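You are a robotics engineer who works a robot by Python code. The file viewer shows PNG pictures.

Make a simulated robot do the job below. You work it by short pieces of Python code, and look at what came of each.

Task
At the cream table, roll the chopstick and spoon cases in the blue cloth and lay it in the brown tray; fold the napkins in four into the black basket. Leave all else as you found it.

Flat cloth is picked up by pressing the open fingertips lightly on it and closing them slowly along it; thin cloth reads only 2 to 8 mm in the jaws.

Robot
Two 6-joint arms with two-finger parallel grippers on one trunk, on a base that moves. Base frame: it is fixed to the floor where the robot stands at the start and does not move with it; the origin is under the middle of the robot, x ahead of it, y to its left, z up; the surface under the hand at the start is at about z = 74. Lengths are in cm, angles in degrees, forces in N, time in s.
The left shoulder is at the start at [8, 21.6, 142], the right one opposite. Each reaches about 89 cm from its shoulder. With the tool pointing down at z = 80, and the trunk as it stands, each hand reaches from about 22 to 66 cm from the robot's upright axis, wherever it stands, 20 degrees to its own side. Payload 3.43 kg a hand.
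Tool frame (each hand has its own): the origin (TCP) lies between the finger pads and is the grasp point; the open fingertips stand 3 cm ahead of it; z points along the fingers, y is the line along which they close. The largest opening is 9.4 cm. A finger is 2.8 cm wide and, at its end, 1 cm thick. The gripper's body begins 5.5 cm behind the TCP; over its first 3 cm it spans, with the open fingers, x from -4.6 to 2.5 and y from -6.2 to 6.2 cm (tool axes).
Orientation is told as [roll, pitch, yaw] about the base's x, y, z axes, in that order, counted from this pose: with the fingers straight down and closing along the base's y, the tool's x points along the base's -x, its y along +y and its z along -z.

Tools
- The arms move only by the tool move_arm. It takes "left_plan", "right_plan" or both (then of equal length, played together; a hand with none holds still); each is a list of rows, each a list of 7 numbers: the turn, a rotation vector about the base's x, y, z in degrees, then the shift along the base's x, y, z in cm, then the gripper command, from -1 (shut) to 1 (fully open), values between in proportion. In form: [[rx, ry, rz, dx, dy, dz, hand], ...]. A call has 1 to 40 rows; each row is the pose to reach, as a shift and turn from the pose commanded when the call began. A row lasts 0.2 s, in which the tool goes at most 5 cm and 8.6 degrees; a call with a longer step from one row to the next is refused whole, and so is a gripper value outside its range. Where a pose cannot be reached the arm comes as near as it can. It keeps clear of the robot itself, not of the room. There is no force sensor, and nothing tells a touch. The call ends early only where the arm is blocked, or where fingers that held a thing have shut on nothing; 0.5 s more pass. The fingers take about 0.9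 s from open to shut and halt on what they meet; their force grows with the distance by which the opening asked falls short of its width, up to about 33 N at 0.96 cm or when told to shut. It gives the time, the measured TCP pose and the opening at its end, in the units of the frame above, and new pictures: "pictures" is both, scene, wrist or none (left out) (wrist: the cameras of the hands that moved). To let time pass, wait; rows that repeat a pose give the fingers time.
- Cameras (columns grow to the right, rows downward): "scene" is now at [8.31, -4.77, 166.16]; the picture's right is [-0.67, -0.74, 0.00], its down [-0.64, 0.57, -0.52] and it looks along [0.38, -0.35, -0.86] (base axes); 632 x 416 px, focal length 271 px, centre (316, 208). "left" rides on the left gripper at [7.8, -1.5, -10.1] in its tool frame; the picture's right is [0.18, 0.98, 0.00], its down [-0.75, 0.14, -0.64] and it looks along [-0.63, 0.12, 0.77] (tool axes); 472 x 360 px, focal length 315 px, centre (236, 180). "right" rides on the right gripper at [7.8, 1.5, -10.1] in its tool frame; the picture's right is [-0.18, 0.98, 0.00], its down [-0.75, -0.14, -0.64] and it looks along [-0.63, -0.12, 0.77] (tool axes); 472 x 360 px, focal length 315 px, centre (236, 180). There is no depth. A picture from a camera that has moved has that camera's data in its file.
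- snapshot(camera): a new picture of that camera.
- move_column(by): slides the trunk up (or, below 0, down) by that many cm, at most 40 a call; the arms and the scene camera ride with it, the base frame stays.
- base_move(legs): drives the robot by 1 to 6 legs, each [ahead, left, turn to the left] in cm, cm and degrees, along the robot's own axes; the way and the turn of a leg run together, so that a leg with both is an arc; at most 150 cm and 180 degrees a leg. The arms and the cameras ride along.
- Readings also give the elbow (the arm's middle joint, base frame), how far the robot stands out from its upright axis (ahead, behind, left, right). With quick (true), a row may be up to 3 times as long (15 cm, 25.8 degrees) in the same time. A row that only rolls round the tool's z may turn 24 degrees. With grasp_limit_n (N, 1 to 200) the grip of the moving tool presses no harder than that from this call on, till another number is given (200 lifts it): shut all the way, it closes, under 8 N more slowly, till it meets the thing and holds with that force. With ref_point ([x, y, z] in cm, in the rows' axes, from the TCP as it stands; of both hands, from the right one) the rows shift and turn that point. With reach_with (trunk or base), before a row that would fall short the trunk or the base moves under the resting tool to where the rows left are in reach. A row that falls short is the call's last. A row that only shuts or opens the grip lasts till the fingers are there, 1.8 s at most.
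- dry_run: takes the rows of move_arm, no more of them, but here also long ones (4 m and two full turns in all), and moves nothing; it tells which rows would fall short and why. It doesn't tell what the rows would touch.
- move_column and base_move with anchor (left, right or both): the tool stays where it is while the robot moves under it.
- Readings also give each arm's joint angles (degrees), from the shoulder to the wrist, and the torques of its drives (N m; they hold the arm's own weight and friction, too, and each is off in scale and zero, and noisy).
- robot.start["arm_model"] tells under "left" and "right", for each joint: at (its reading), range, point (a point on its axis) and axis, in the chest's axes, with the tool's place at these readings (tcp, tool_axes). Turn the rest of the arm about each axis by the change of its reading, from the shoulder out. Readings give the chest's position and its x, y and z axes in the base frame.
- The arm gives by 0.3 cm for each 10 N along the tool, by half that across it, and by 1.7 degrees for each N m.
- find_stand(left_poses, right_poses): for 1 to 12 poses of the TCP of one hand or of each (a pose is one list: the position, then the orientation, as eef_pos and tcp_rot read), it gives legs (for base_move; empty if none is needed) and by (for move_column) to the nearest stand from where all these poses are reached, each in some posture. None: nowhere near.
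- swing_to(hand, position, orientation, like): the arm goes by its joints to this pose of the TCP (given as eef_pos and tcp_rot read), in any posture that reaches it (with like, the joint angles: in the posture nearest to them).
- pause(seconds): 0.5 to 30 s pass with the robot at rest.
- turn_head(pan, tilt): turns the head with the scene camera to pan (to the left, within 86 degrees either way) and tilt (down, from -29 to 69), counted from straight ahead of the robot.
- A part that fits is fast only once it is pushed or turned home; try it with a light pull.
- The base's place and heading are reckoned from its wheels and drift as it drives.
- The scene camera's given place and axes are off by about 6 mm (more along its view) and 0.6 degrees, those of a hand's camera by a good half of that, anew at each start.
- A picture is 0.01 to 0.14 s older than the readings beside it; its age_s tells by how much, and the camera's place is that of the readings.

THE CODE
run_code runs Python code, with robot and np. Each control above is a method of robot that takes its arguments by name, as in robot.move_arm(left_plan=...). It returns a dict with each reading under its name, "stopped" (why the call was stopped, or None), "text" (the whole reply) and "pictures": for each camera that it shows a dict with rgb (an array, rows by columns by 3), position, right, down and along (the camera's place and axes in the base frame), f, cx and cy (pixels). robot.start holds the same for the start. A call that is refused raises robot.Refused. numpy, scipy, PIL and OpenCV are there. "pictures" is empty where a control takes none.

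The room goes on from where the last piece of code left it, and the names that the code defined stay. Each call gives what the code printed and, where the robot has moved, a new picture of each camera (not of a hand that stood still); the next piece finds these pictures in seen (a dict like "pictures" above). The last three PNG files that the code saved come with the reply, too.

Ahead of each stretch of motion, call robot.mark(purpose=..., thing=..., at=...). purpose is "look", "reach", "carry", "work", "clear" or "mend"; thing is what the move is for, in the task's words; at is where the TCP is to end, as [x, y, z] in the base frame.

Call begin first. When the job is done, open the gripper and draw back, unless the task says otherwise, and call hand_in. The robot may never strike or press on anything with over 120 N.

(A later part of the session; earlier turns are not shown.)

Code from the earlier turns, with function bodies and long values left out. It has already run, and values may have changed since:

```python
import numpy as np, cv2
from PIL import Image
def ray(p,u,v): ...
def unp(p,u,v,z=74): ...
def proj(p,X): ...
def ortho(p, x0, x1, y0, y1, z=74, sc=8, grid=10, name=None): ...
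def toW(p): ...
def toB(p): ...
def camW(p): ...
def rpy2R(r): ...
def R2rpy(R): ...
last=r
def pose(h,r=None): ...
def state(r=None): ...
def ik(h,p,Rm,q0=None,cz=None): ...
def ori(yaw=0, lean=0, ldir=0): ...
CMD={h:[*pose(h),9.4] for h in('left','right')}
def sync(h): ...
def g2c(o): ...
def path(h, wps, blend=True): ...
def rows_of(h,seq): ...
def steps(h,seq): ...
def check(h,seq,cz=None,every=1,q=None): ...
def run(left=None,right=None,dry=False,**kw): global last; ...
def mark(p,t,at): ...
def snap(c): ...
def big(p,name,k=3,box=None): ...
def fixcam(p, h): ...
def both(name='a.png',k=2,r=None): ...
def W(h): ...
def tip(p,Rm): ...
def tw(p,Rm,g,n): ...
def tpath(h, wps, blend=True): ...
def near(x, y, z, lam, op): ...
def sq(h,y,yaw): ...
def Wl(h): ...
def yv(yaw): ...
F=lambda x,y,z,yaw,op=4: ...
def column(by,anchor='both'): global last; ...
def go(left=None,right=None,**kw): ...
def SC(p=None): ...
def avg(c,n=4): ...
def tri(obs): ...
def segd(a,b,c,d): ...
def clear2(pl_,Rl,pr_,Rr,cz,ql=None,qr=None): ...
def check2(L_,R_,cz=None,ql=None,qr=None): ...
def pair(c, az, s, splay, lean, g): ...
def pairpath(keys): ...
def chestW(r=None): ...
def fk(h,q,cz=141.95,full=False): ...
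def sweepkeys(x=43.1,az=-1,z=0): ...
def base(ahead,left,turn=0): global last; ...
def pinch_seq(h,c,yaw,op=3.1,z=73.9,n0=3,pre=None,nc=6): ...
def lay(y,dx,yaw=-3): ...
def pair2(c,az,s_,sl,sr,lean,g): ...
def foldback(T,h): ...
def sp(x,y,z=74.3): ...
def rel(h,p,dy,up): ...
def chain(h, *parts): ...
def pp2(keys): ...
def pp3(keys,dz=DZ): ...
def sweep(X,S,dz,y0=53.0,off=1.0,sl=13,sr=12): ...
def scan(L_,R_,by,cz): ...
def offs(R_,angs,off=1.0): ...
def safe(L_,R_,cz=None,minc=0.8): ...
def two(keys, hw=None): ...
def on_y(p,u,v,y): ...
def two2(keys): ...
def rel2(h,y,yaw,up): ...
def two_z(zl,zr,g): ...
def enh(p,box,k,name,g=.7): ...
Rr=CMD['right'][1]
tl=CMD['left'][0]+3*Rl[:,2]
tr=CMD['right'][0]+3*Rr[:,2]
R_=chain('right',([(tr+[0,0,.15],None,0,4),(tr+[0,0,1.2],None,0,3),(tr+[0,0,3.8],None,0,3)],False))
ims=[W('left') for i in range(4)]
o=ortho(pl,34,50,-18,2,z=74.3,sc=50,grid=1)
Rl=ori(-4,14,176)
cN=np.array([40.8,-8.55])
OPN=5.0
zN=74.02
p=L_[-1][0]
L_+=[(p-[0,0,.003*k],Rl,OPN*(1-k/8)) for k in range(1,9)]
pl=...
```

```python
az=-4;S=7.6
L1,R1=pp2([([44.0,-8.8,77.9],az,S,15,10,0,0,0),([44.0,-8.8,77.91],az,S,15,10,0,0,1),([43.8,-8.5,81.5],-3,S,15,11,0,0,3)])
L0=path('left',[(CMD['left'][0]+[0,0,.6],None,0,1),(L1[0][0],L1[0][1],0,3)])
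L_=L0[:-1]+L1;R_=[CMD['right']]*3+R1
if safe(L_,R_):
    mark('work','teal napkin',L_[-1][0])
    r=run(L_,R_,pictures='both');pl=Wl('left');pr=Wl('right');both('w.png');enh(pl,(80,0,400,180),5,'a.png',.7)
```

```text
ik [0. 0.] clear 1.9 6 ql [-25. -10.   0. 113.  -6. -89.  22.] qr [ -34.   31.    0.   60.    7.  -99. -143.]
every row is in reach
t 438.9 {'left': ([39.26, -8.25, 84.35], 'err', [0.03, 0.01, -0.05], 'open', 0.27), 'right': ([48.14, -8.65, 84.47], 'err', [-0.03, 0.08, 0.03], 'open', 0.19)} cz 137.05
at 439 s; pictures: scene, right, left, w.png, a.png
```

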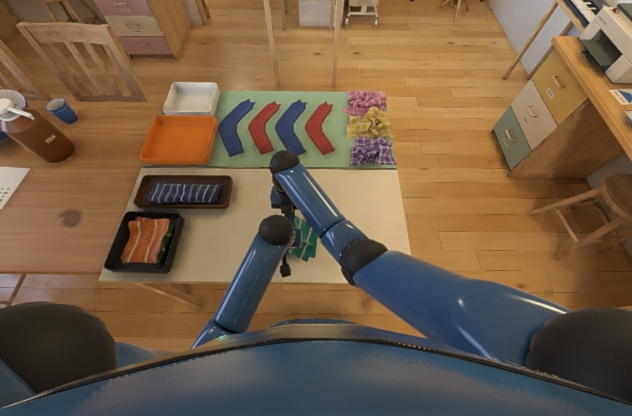

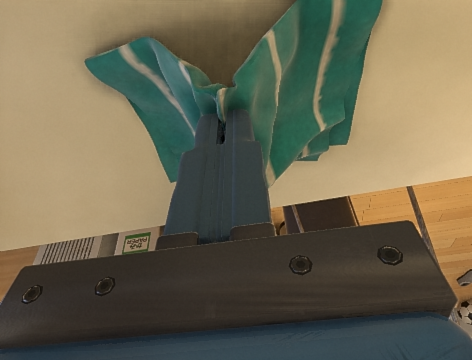

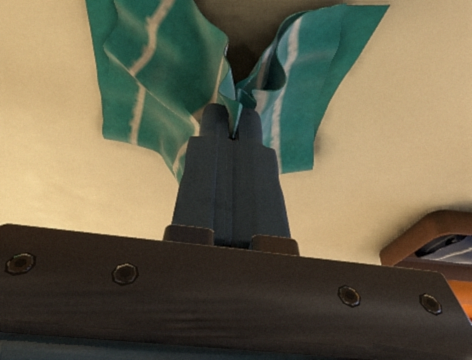

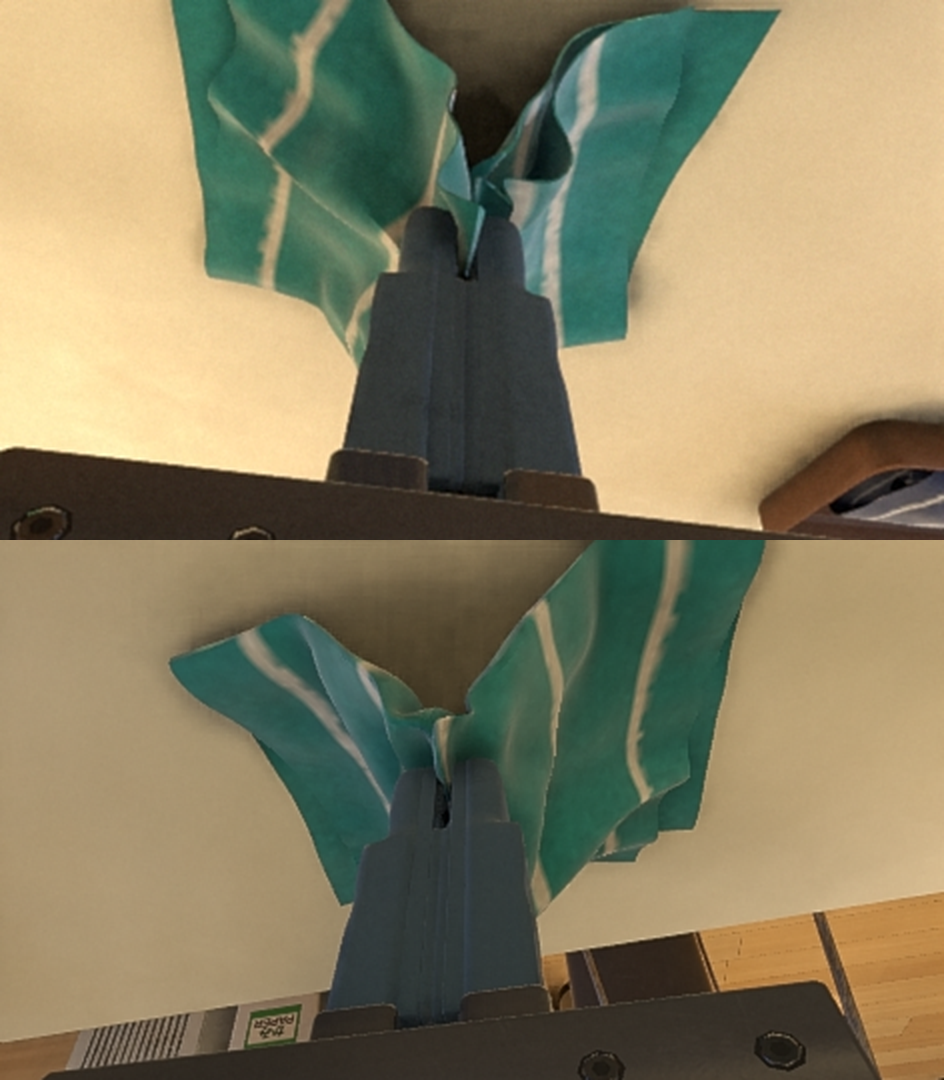

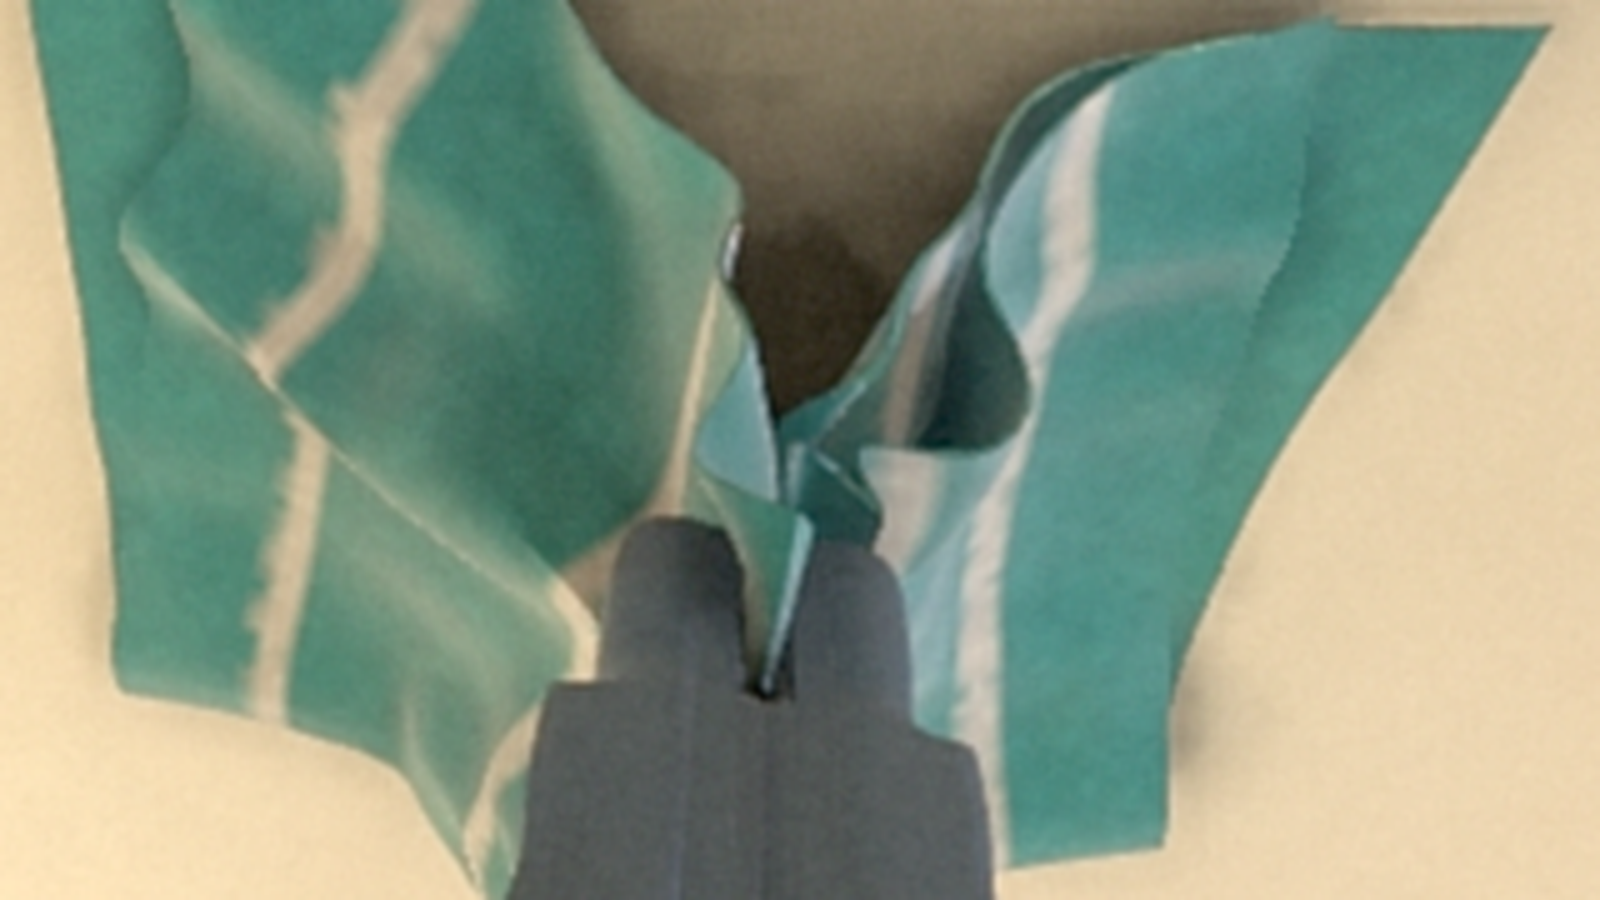

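```python
print('left lower',np.round(unp(pl,390,5.6,74.3),1),'top',np.round(unp(pl,347,3.6,74.4),1),'fold end',np.round(unp(pl,313,169,74.5),1))
print('right lower',np.round(unp(pr,346.5,144.5,74.3),1),'top',np.round(unp(pr,317.5,160.5,74.4),1),'fold end',np.round(unp(pl,104,138,74.5),1))
big(pr,'b.png',4,(60,0,420,220))
```

```text
left lower [36.5 -0.3 74.3] top [36.7 -2.6 74.4] fold end [50.8  0.2 74.5]
right lower [ 37.4 -16.5  74.3] top [ 36.2 -14.   74.4] fold end [ 49.9 -18.1  74.5]
at 439 s; pictures: b.png
```

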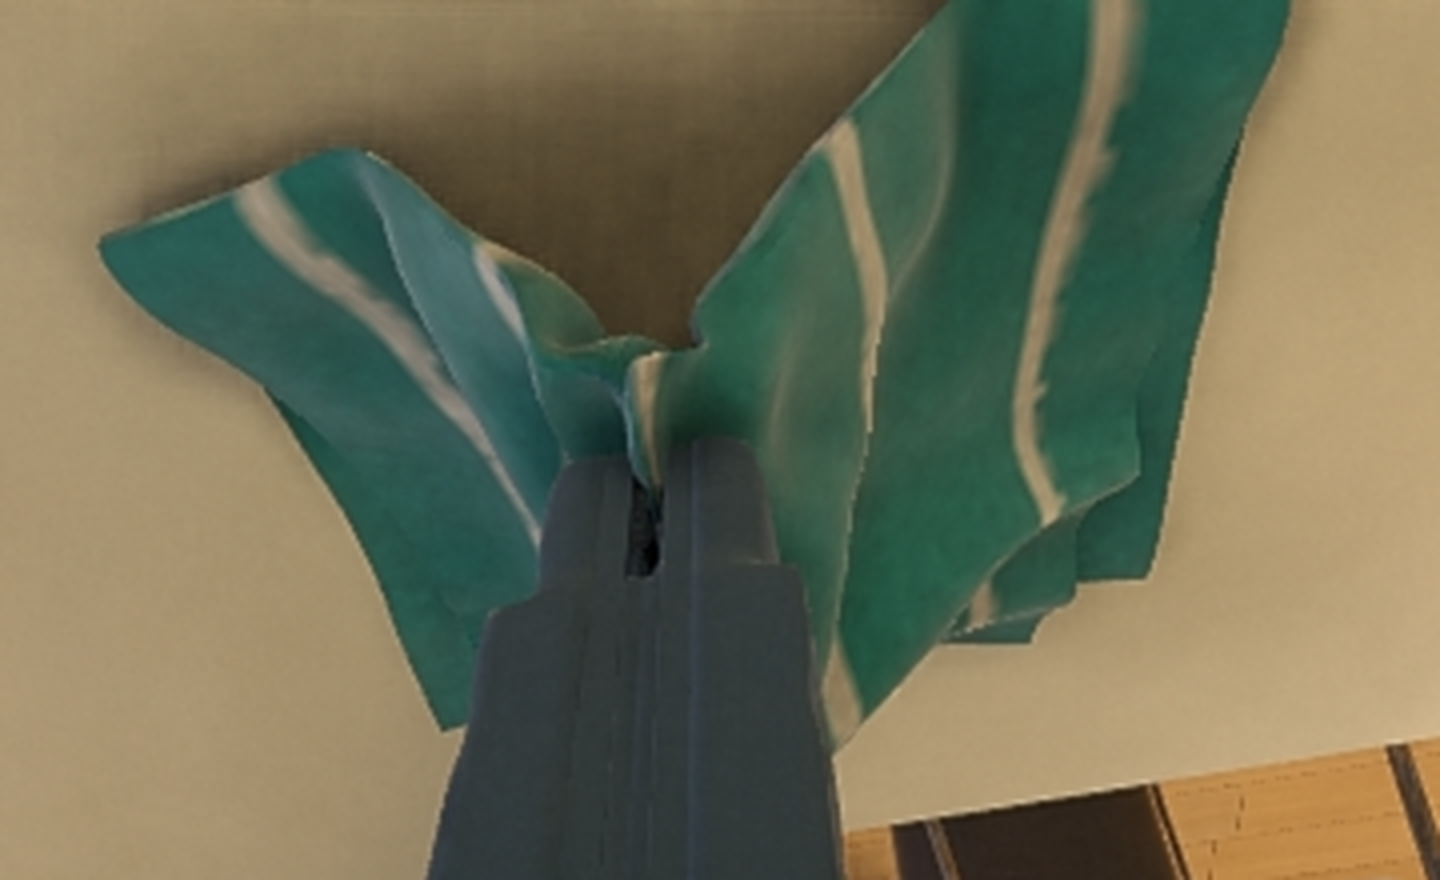

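```python
by=chestW()[0][1]
L_,R_=pp2([([43.8,-8.5,81.5],-3,S,15,11,0,0,0),([43.7,-6.5,88.5],-3,S,16,11,7,0,4),([43.5,by+20,94],-1,S,16,12,19,0,6)])
if safe(L_,R_):
    mark('carry','teal napkin',[38.8,40.5,97])
    r=run(L_,R_,pictures='both');both('w0.png')
    if last['left_opening']>.12 and last['right_opening']>.12:
        base(0,20.9-by-.5)
        for h in CMD: CMD[h][2]=0
        state()
        s=SC();ortho(s,25,75,10,65,z=78.6,sc=16,grid=5,name='o.png')
        pl=W('left');pr=W('right')
        Image.fromarray(np.hstack([pl['rgb'],pr['rgb']])).resize((1888,720),Image.LANCZOS).save('w.png')
```

```text
ik [0. 0.] clear 1.7 0 ql [ -19.   -9.    0.  132.  -24. -112.    4.] qr [ -38.   36.    0.   71.   23. -104. -138.]
every row is in reach
t 441.6 {'left': ([38.85, 1.84, 96.69], 'err', [-0.0, -0.06, -0.04], 'open', 0.27), 'right': ([47.87, 1.72, 96.8], 'err', [-0.04, -0.01, 0.03], 'open', 0.19)} cz 137.05
base [11.99, -11.88, -11.9] None [ -0.18  20.92 137.05] [60.0, 41.0, 31.0, 33.0]
left [38.91 39.96 96.68] [ 19.3 -14.9  -6.1] open 0.27 q [-18.7, -8.2, 0.0, 132.4, -24.1, -112.1, 3.7]
right [47.87 39.85 96.74] [ -19.3  -11.3 -177.1] open 0.19 q [-37.7, 36.1, 0.0, 70.9, 23.0, -103.7, -137.3]
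chest [ -0.18  20.92 137.05] t 445.0 stopped None
at 446 s; pictures: scene, right, left, w0.png, o.png, w.png
```

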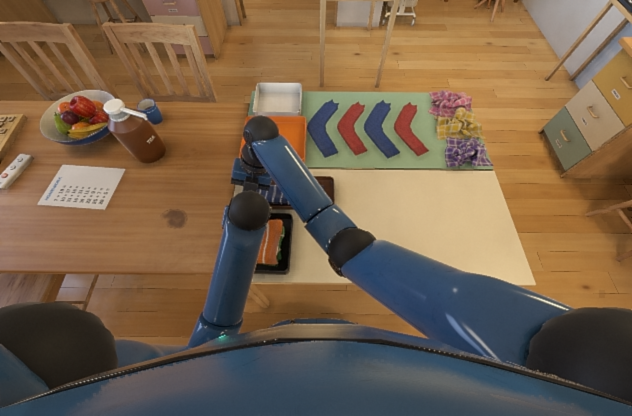

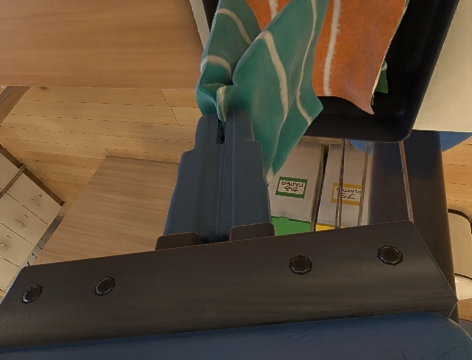

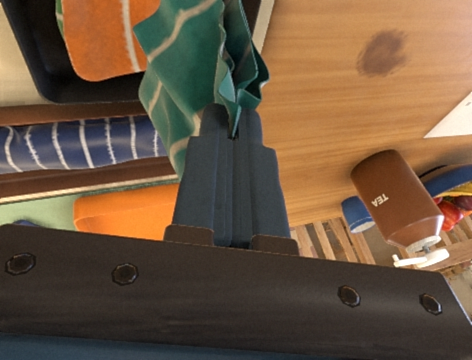

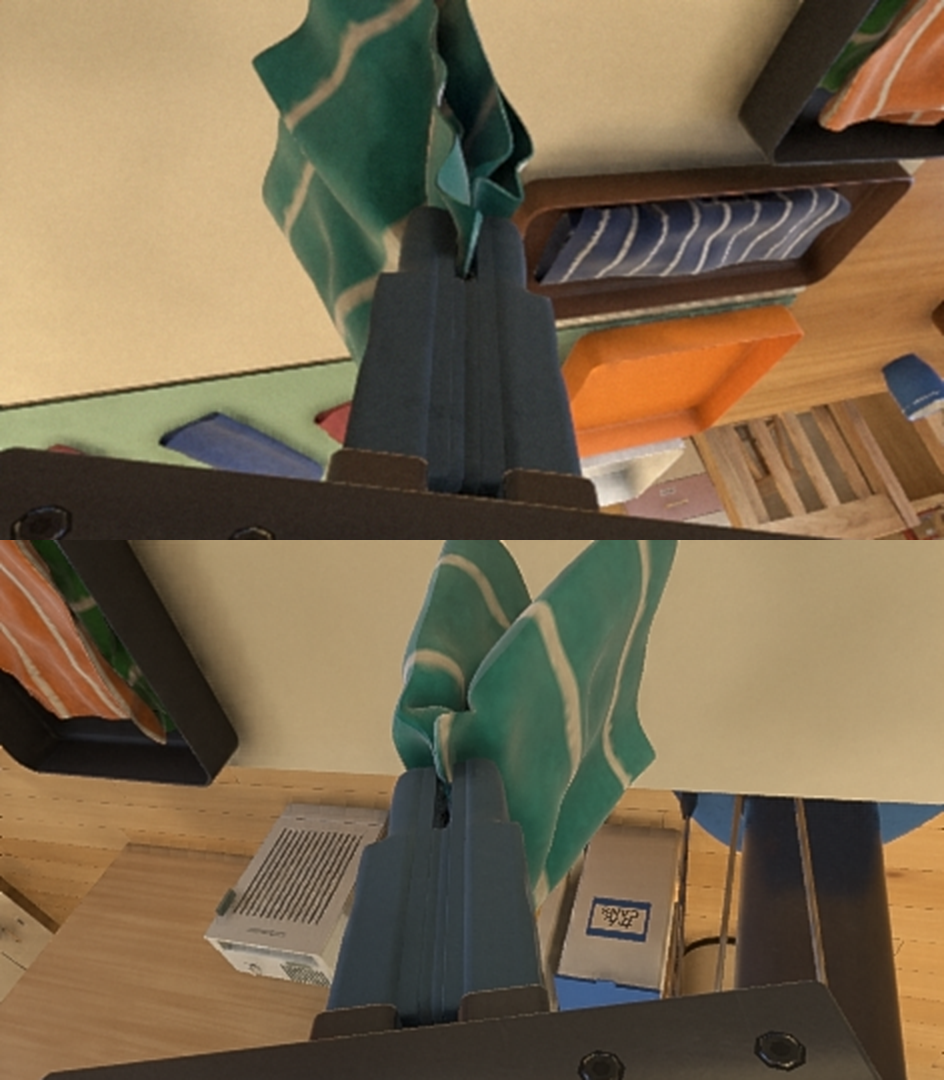

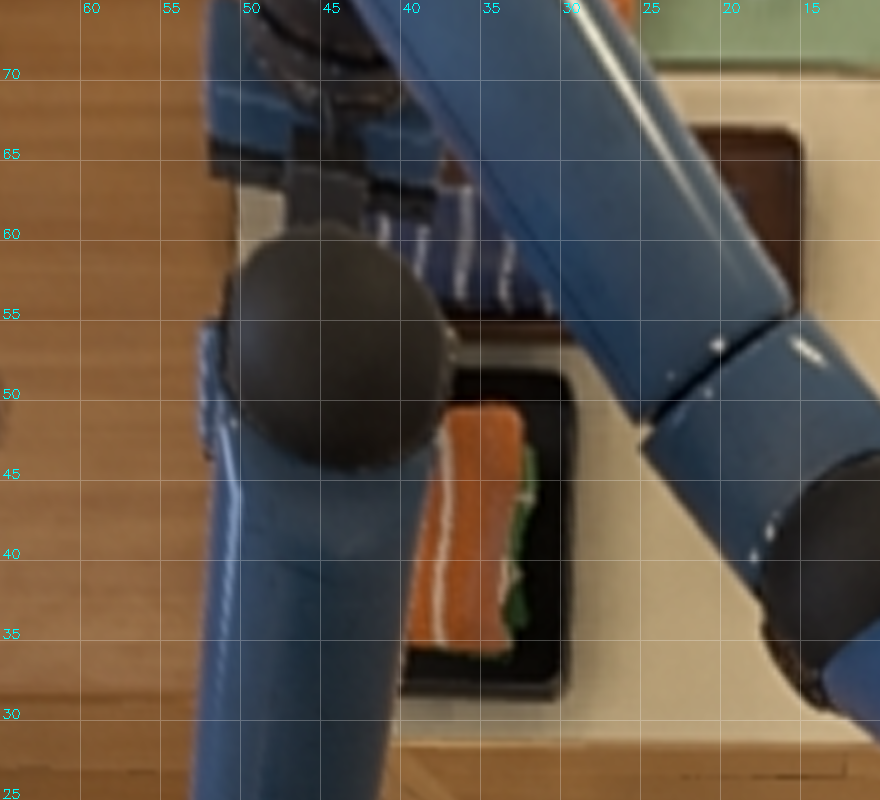

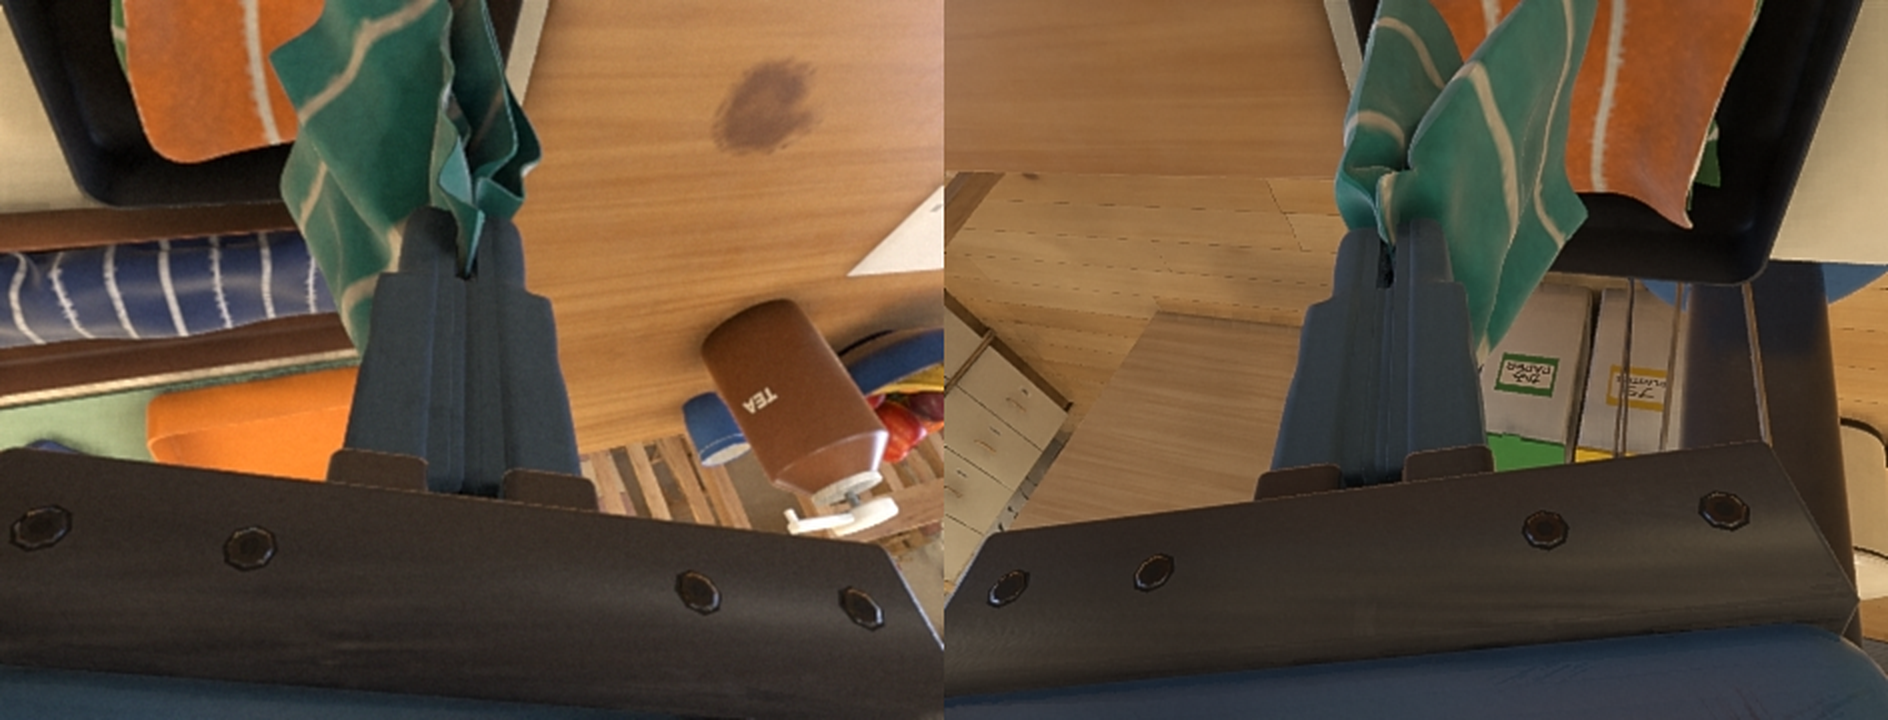

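```python
print('ridge end',tri([(pl,135,27),(pr,321,106)]))
print('far end',tri([(pl,141,95),(pr,327,-4)]))
print('s5 on ridge',tri([(pl,151,60),(pr,310,117)]))
def sp(x,y,z): return (s,*proj(s,np.array([x,y,z])))
print('orange far fold corner',tri([(pl,88,80),sp(49.7,33.3,78.6)]))
print('orange stripe near end',tri([(pr,326,95),sp(34.7,37.3,78.6)]))
print('orange near fold corner',tri([(pr,373,113),sp(34.2,33.4,78.6)]))
print('basket far-right rim',[np.round(unp(pl,50,102,z),1) for z in (78.6,)],np.round(unp(pr,405,139,78.6),1))
```

```text
ridge end (array([40.71, 37.54, 83.9 ]), [array([-0.2, -0. ]), array([-0.2, -0. ])])
far end (array([48.03, 37.51, 81.97]), [array([-0.2, -0. ]), array([-0.4,  0. ])])
s5 on ridge (array([41.52, 38.12, 86.12]), [array([-1.5, -0.2]), array([-1.3, -0. ])])
orange far fold corner (array([50.02, 33.27, 77.56]), [array([2.3, 1.7]), array([0.5, 0.5])])
orange stripe near end (array([35.49, 37.93, 75.89]), [array([ 1. , -0.2]), array([-0.3,  0. ])])
orange near fold corner (array([34.56, 33.41, 77.43]), [array([-1.8,  0.2]), array([ 0.5, -0.1])])
basket far-right rim [array([51.2, 29.6, 78.6])] [32.4 30.  78.6]
at 446 s; pictures: none, as the robot has not moved
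```

```python
X=42.4;S=7.7
keys=[([43.45,40.95,93.95],-1,7.6,16,12,19,0,0),([X,49,93.2],-1,S,16,11,24,0,4),([X,52.2,91.2],-1,S,16,10,26,0,2),([X,52.2,87.9],-1,S,17,10,26,0,2),([X,48.3,87.0],-1,S,17,12,26,0,3),([X,45,86.6],-1,S,17,14,26,0,2),
      ([X,41.2,84.8],-1,S,17,15,26,0,3),([X,37.6,81.7],-1,S,17,16,26,0,3),([X,34.7,78.5],-1,S,17,16,26,0,3)]
L_,R_=pp2(keys)
print(scan(L_[::2],R_[::2],chestW()[0][1],137.05))
if safe(L_,R_):
    mark('carry','teal napkin',L_[-1][0])
    r=run(L_,R_,pictures='both');pl=Wl('left');pr=Wl('right');both('w.png')
    s=SC();ortho(s,25,60,20,58,z=77.5,sc=22,grid=5,name='o.png')
```

```text
[(0.0, 0.0, 3.3, -39.0, 68.0, -110.0), (0.0, 0.0, 3.5, -42.0, 62.0, -106.0), (0.0, 0.0, 3.4, -45.0, 53.0, -100.0), (0.0, 0.0, 3.4, -45.0, 44.0, -93.0), (0.0, 0.0, 3.6, -45.0, 41.0, -89.0), (0.0, 0.0, 3.9, -42.0, 48.0, -92.0), (0.0, 0.0, 4.0, -39.0, 54.0, -95.0), (0.0, 0.0, 3.6, -37.0, 57.0, -96.0), (0.0, 0.0, 3.1, -35.0, 57.0, -96.0), (0.0, 0.0, 2.8, -32.0, 56.0, -95.0), (0.0, 0.0, 2.5, -30.0, 55.0, -94.0)]
ik [0. 0.] clear 2.5 21 ql [-36. -10.   0. 103. -31. -93.  30.] qr [ -30.   29.    0.   53.   30.  -84. -157.]
every row is in reach
t 450.7 {'left': ([37.68, 33.34, 81.11], 'err', [0.03, -0.19, 0.03], 'open', 0.27), 'right': ([47.03, 33.15, 81.11], 'err', [-0.03, -0.21, 0.02], 'open', 0.19)} cz 137.05
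at 451 s; pictures: scene, right, left, w.png, o.png
```

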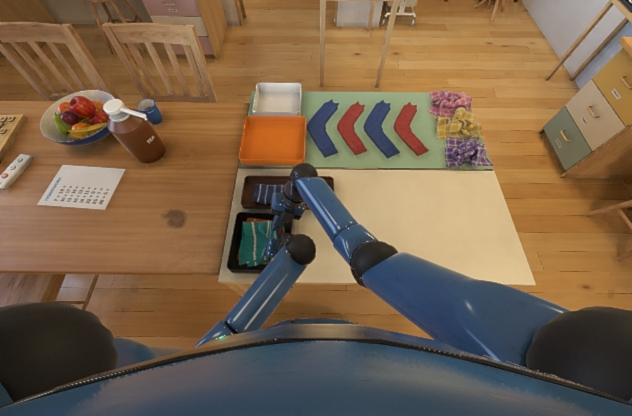

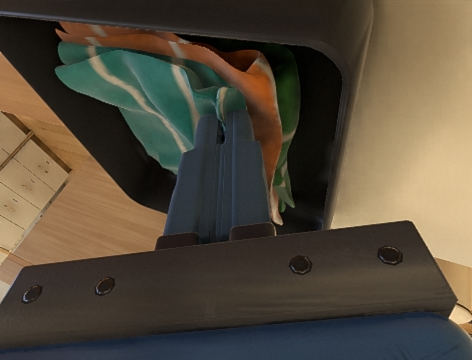

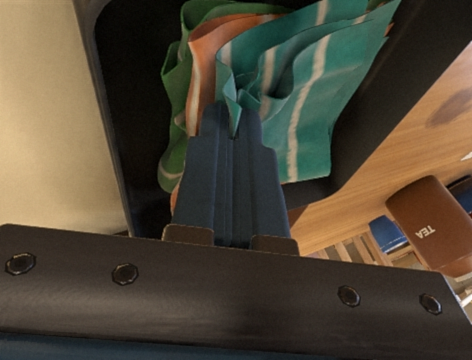

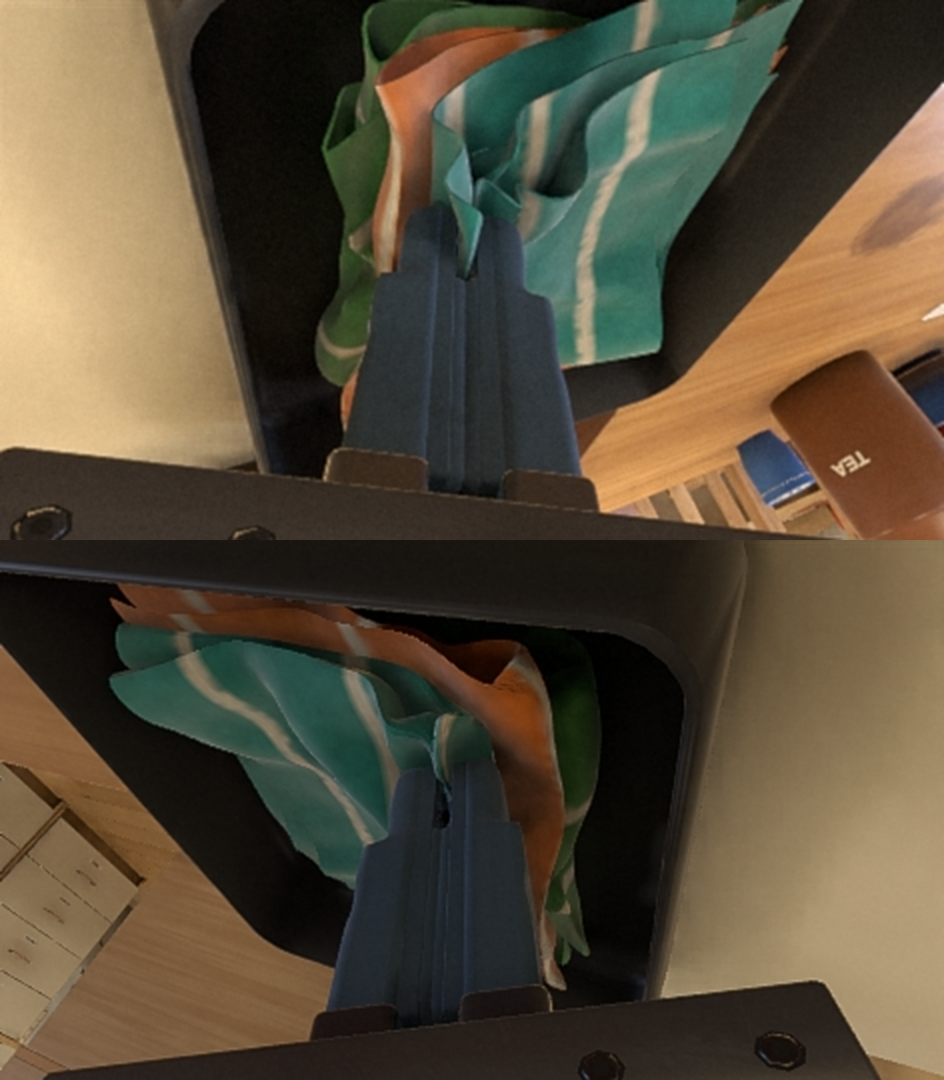

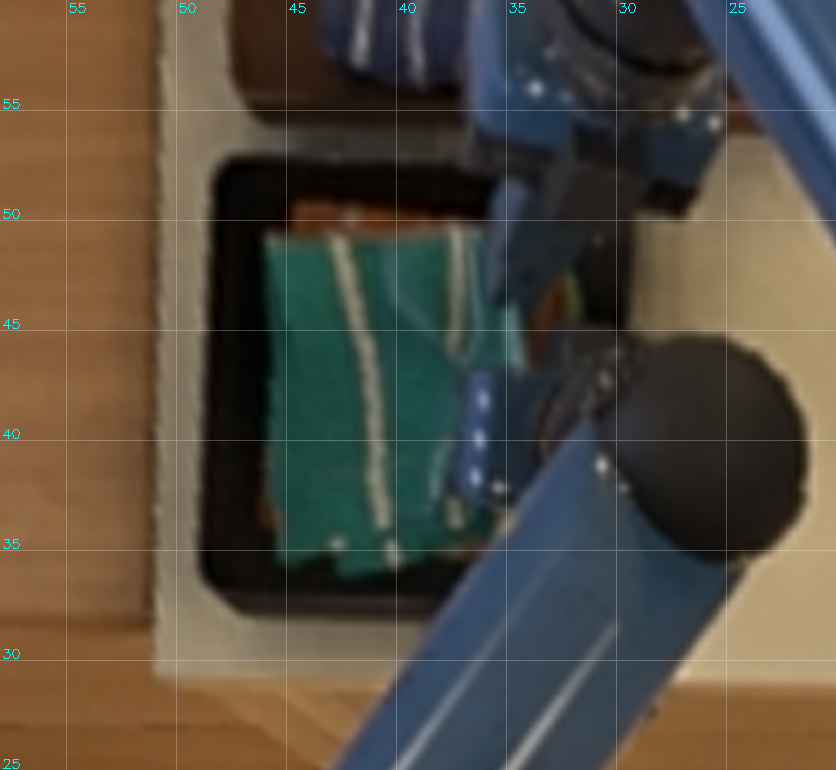

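```python
keys=[([X,34.7,78.5],-1,S,17,16,26,0,0),([X,34.3,78.2],-1,S,17,16,26,0,1),([X,34.2,78.1],-1,S,17,16,26,1.5,2),([X,34.1,78.2],-1,S,17,16,26,1.6,1),([X,32.9,80.4],-1,S+.5,17,16,25,1.8,2),([X,31.3,84],-1,S+3,17,15,20,2.4,2)]
L_,R_=pp2(keys)
kl,kr=CMD['left'],CMD['right'];CMD['left'],CMD['right']=list(L_[-1]),list(R_[-1])
L_+=tpath('left',[([33.5,27.5,88],ori(-2,-15),5,4)]);R_+=tpath('right',[([51,21,88],ori(172,6),5,4)])
CMD['left'],CMD['right']=kl,kr
if safe(L_,R_):
    mark('clear','teal napkin',L_[-1][0])
    r=run(L_,R_,pictures='both');pl=Wl('left');pr=Wl('right')
    Image.fromarray(np.hstack([pl['rgb'][:270],pr['rgb'][:270]])).resize((1888,540),Image.LANCZOS).save('w.png')
    s=SC();ortho(s,25,60,20,58,z=77.5,sc=22,grid=5,name='o.png')
```

```text
ik [0. 0.] clear 1.9 5 ql [ -37.  -15.    0.  129.   -9. -102.   32.] qr [ -26.   26.    0.   80.    3. -112. -145.]
every row is in reach
t 459.3 {'left': ([32.72, 27.45, 90.91], 'err', [-0.01, -0.05, 0.01], 'open', 5.02), 'right': ([51.31, 20.94, 91.01], 'err', [-0.0, -0.06, 0.03], 'open', 4.94)} cz 137.05
at 459 s; pictures: scene, right, left, w.png, o.png
```

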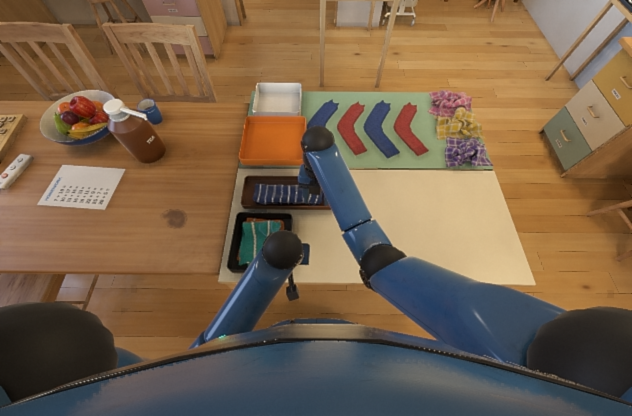

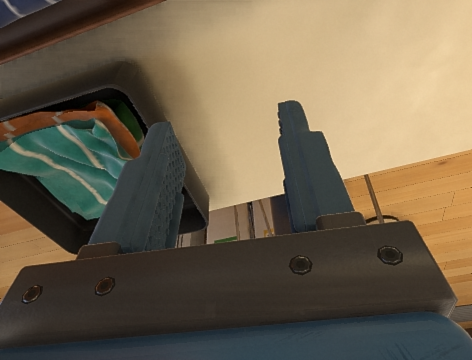

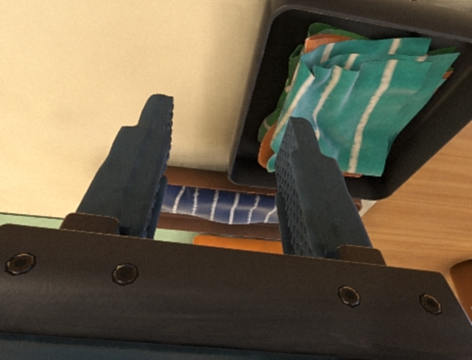

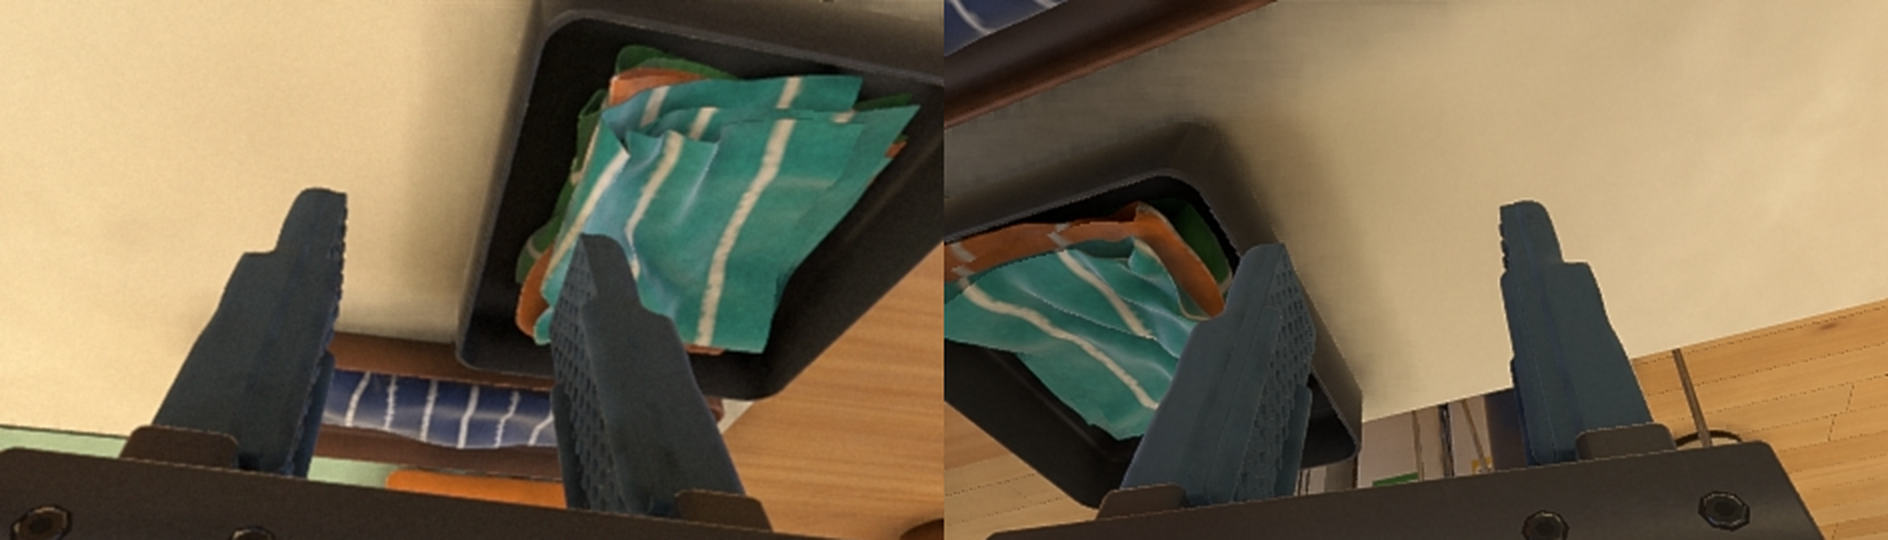

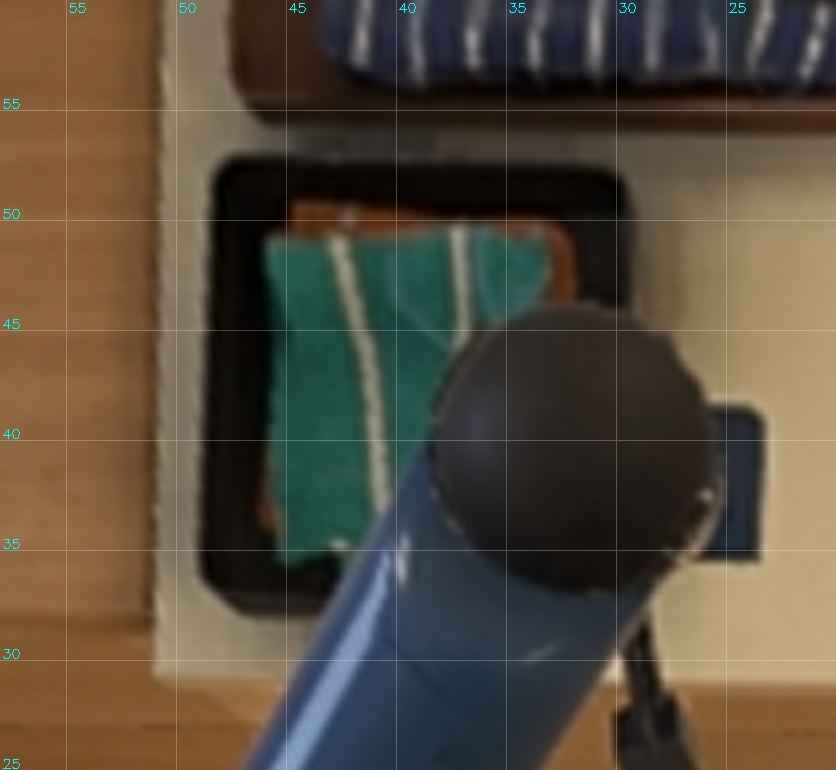

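```python
def av(h,n=5):
    ims=[W(h) if h!='scene' else SC() for i in range(n)];p=dict(ims[0]);p['rgb']=np.mean([q['rgb'] for q in ims],0).astype('uint8');return p
pl=av('left');pr=av('right');s=av('scene')
enh(pl,(240,0,472,200),6,'a.png',.8);enh(pr,(0,70,200,250),6,'b.png',.7)
o=ortho(pl,29,55,26,52,z=77.3,sc=36,grid=2,name='o.png')
```

```text
at 459 s; pictures: a.png, b.png, o.png
```

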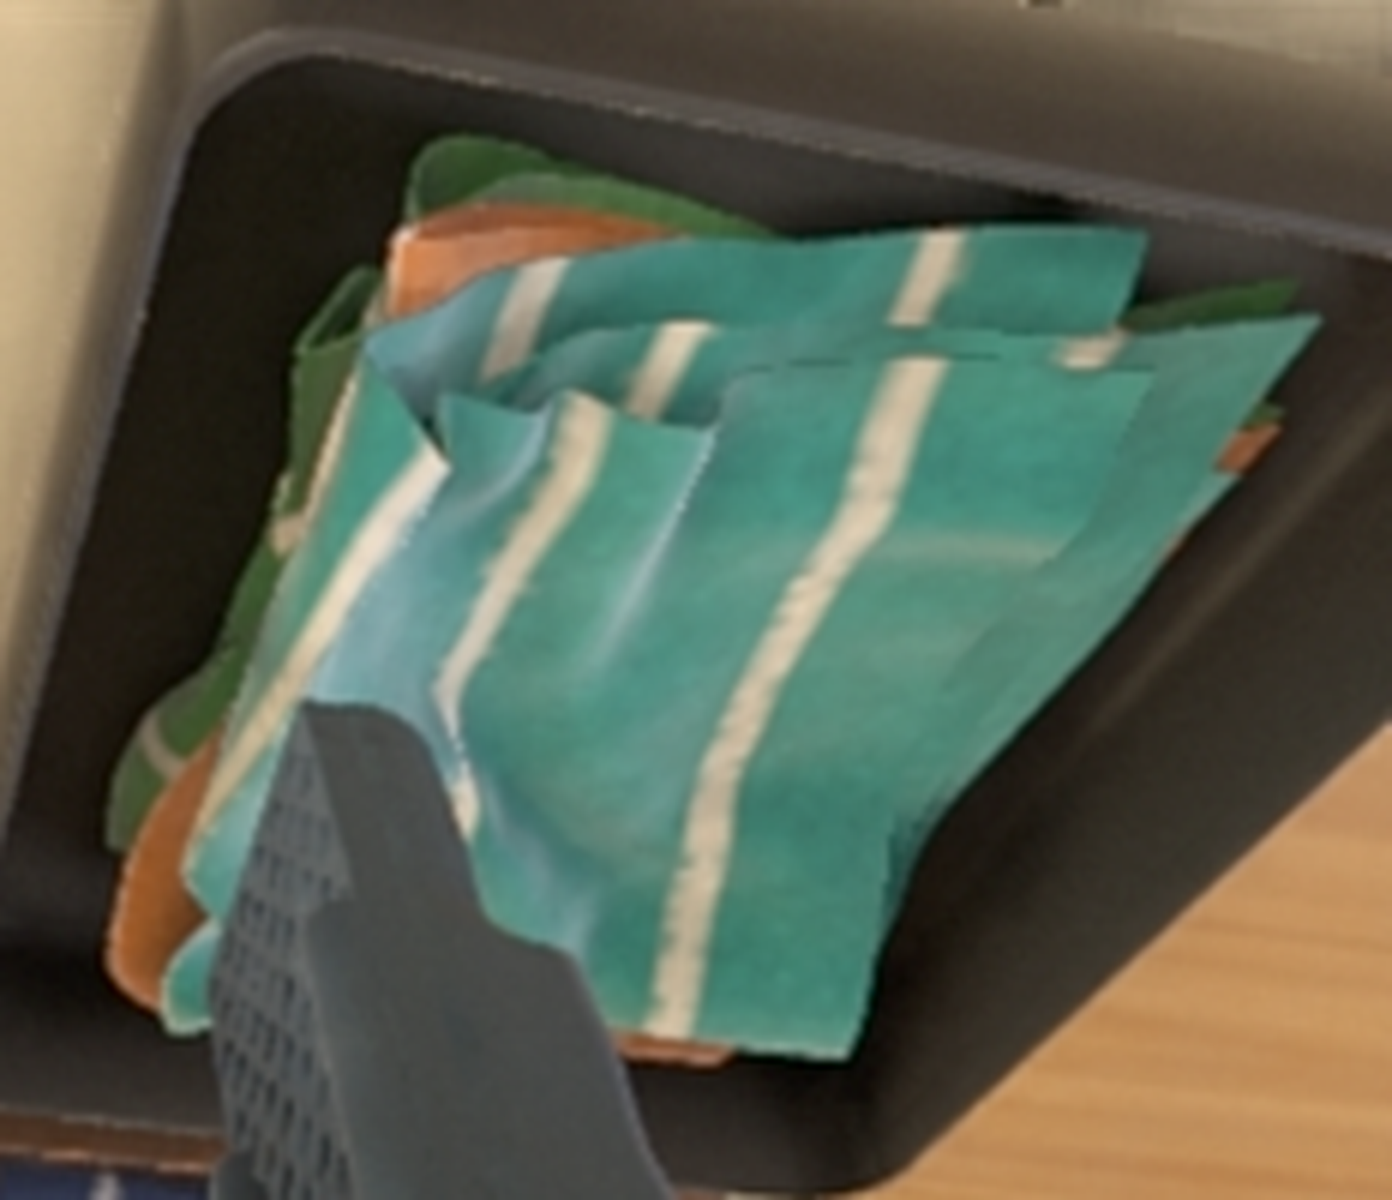

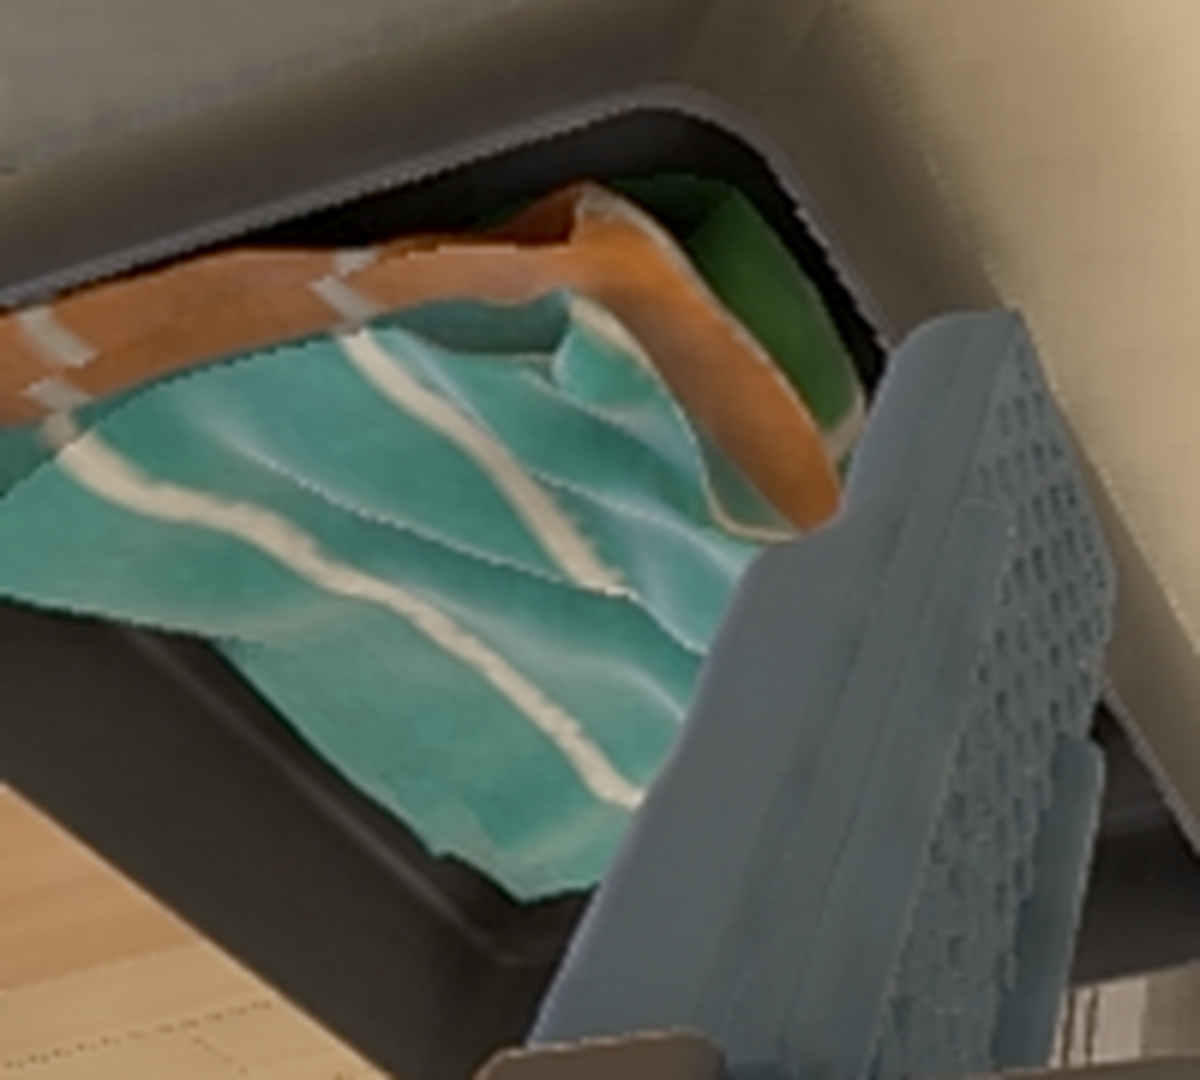

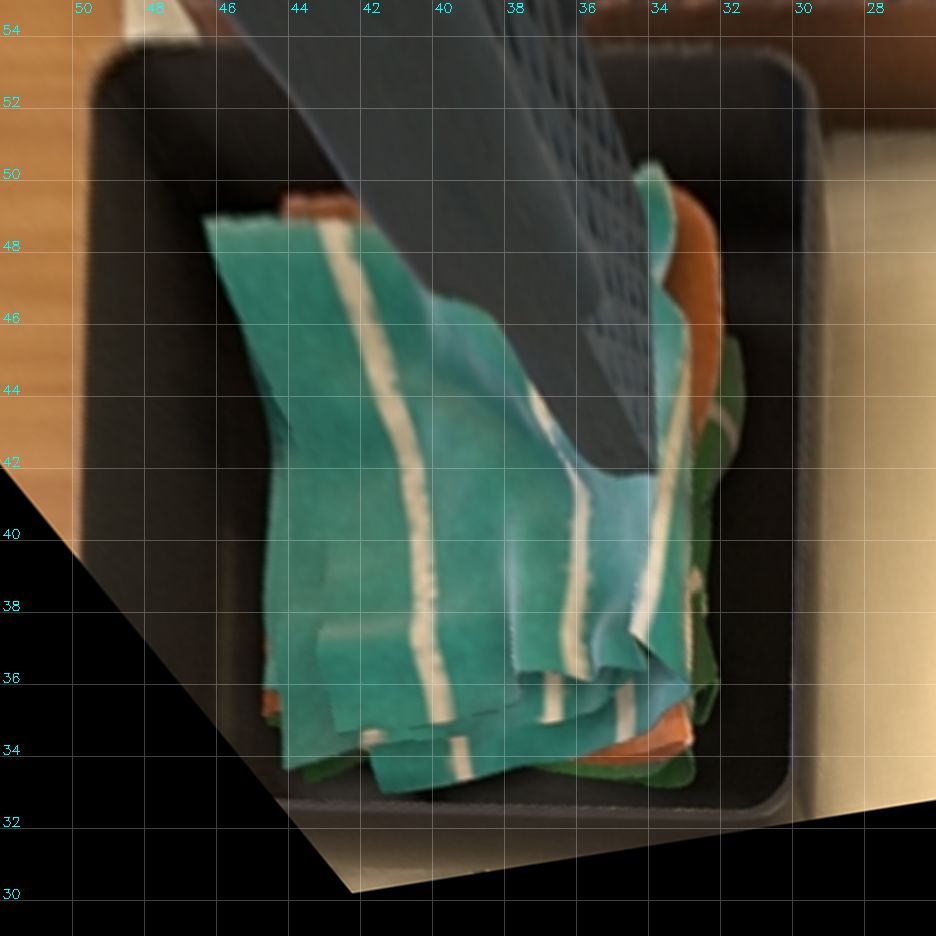

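```python
A=lambda u,v:(pl,240+u/6,v/6);B=lambda u,v:(pr,u/6,70+v/6)
print('third',tri([A(1323,316),B(522,903)]))
print('second',tri([A(1240,478),B(435,853)]))
print('third/scene',tri([A(1323,316),sp(34.4,45.3,77.5)]))
print('top s1 far',tri([A(668,1040),B(62,462)]))
print('fold end far',tri([A(850,1058),sp(49.2,45.9,77.5)]))
print('crest far',tri([A(175,1015),B(572,292)]))
print('crest kink',tri([A(190,870),B(720,525)]))
for z in (75.7,76.2):
    print(z,'bottom',np.round(unp(*A(1147,232),z),1),'top',np.round(unp(*A(1152,372),z+.3),1),'third',np.round(unp(*A(1323,316),z),1),'second',np.round(unp(*A(1240,478),z),1))
```

```text
third (array([34.64, 45.72, 75.25]), [array([-0.5, -0.4]), array([-0.4,  0.2])])
second (array([36.93, 46.07, 75.53]), [array([-1.1, -0.9]), array([-0.8,  0.6])])
third/scene (array([35.05, 46.13, 74.78]), [array([-1.6,  1.4]), array([-0.2,  0.4])])
top s1 far (array([48.59, 42.6 , 77.54]), [array([-0.4, -0.4]), array([-0.6,  0.3])])
fold end far (array([49.09, 46.2 , 77.28]), [array([-2.9,  0.9]), array([-0.8,  0.6])])
crest far (array([48.86, 33.3 , 78.02]), [array([-1. , -0.8]), array([-1.6,  0.6])])
crest kink (array([44.83, 32.96, 78.49]), [array([2.6, 1.9]), array([ 3.3, -1.4])])
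75.7 bottom [33.7 42.5 75.7] top [35.4 43.6 76. ] third [34.4 45.4 75.7] second [36.9 46.1 75.7]
76.2 bottom [33.5 42.1 76.2] top [35.1 43.2 76.5] third [34.2 45.  76.2] second [36.6 45.7 76.2]
at 459 s; pictures: none, as the robot has not moved
```

```python
L_=tpath('left',[([30,38,91],ori(-2,-16),7.5,4),([27,52,91],ori(0,-16),9.4,5)])
R_=tpath('right',[([44,6,90],ori(152,2),7.5,4),([33,-12,89],ori(125,-6),9.4,5)])
print(steps('left',L_),steps('right',R_))
R_=tpath('right',[([44,6,90],ori(152,2),7.5,5),([33,-12,89],ori(125,-6),9.4,6)])
if safe(L_,R_):
    mark('clear','napkins',L_[-1][0])
    r=run(L_,R_,pictures='scene')
    s=av('scene');big(s,'s.png',2)
    ortho(s,26,74,10,56,z=77,sc=20,grid=5,name='o.png')
    ortho(s,25,125,-55,60,z=74.5,sc=9,grid=10,name='t.png')
```

```text
(np.float64(2.95), np.float64(0.4)) (np.float64(4.33), np.float64(5.6))
ik [0.   2.26] clear 10.3 0 ql [  38.  -29.    0.  144.   10. -102.  -35.] qr [  26.  -13.    0.  131.    3. -112. -150.]
left hand would fall short: row 8, 9, 10, 11 (row 8: the arm would meet the robot's body; short by 3.0 cm and 0.0 degrees; no clear posture reaches the last pose from here; it does with the base -7.1 cm ahead and 7.1 to the left; it does with the tool turned by [12.0, 8.0, 3.0] degrees about the base axes; with reach_with the robot looks for a place from which the rows are in reach)
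right hand would fall short: row 2, 3, 4, 5, 6, 7, 8, 9, 10 (row 2: joint 5 at its end (1 is at the shoulder); short by 2.2 cm and 3.0 degrees; another posture of the arm reaches the last pose; with reach_with the robot looks for a place from which the rows are in reach)
at 459 s; pictures: scene
```

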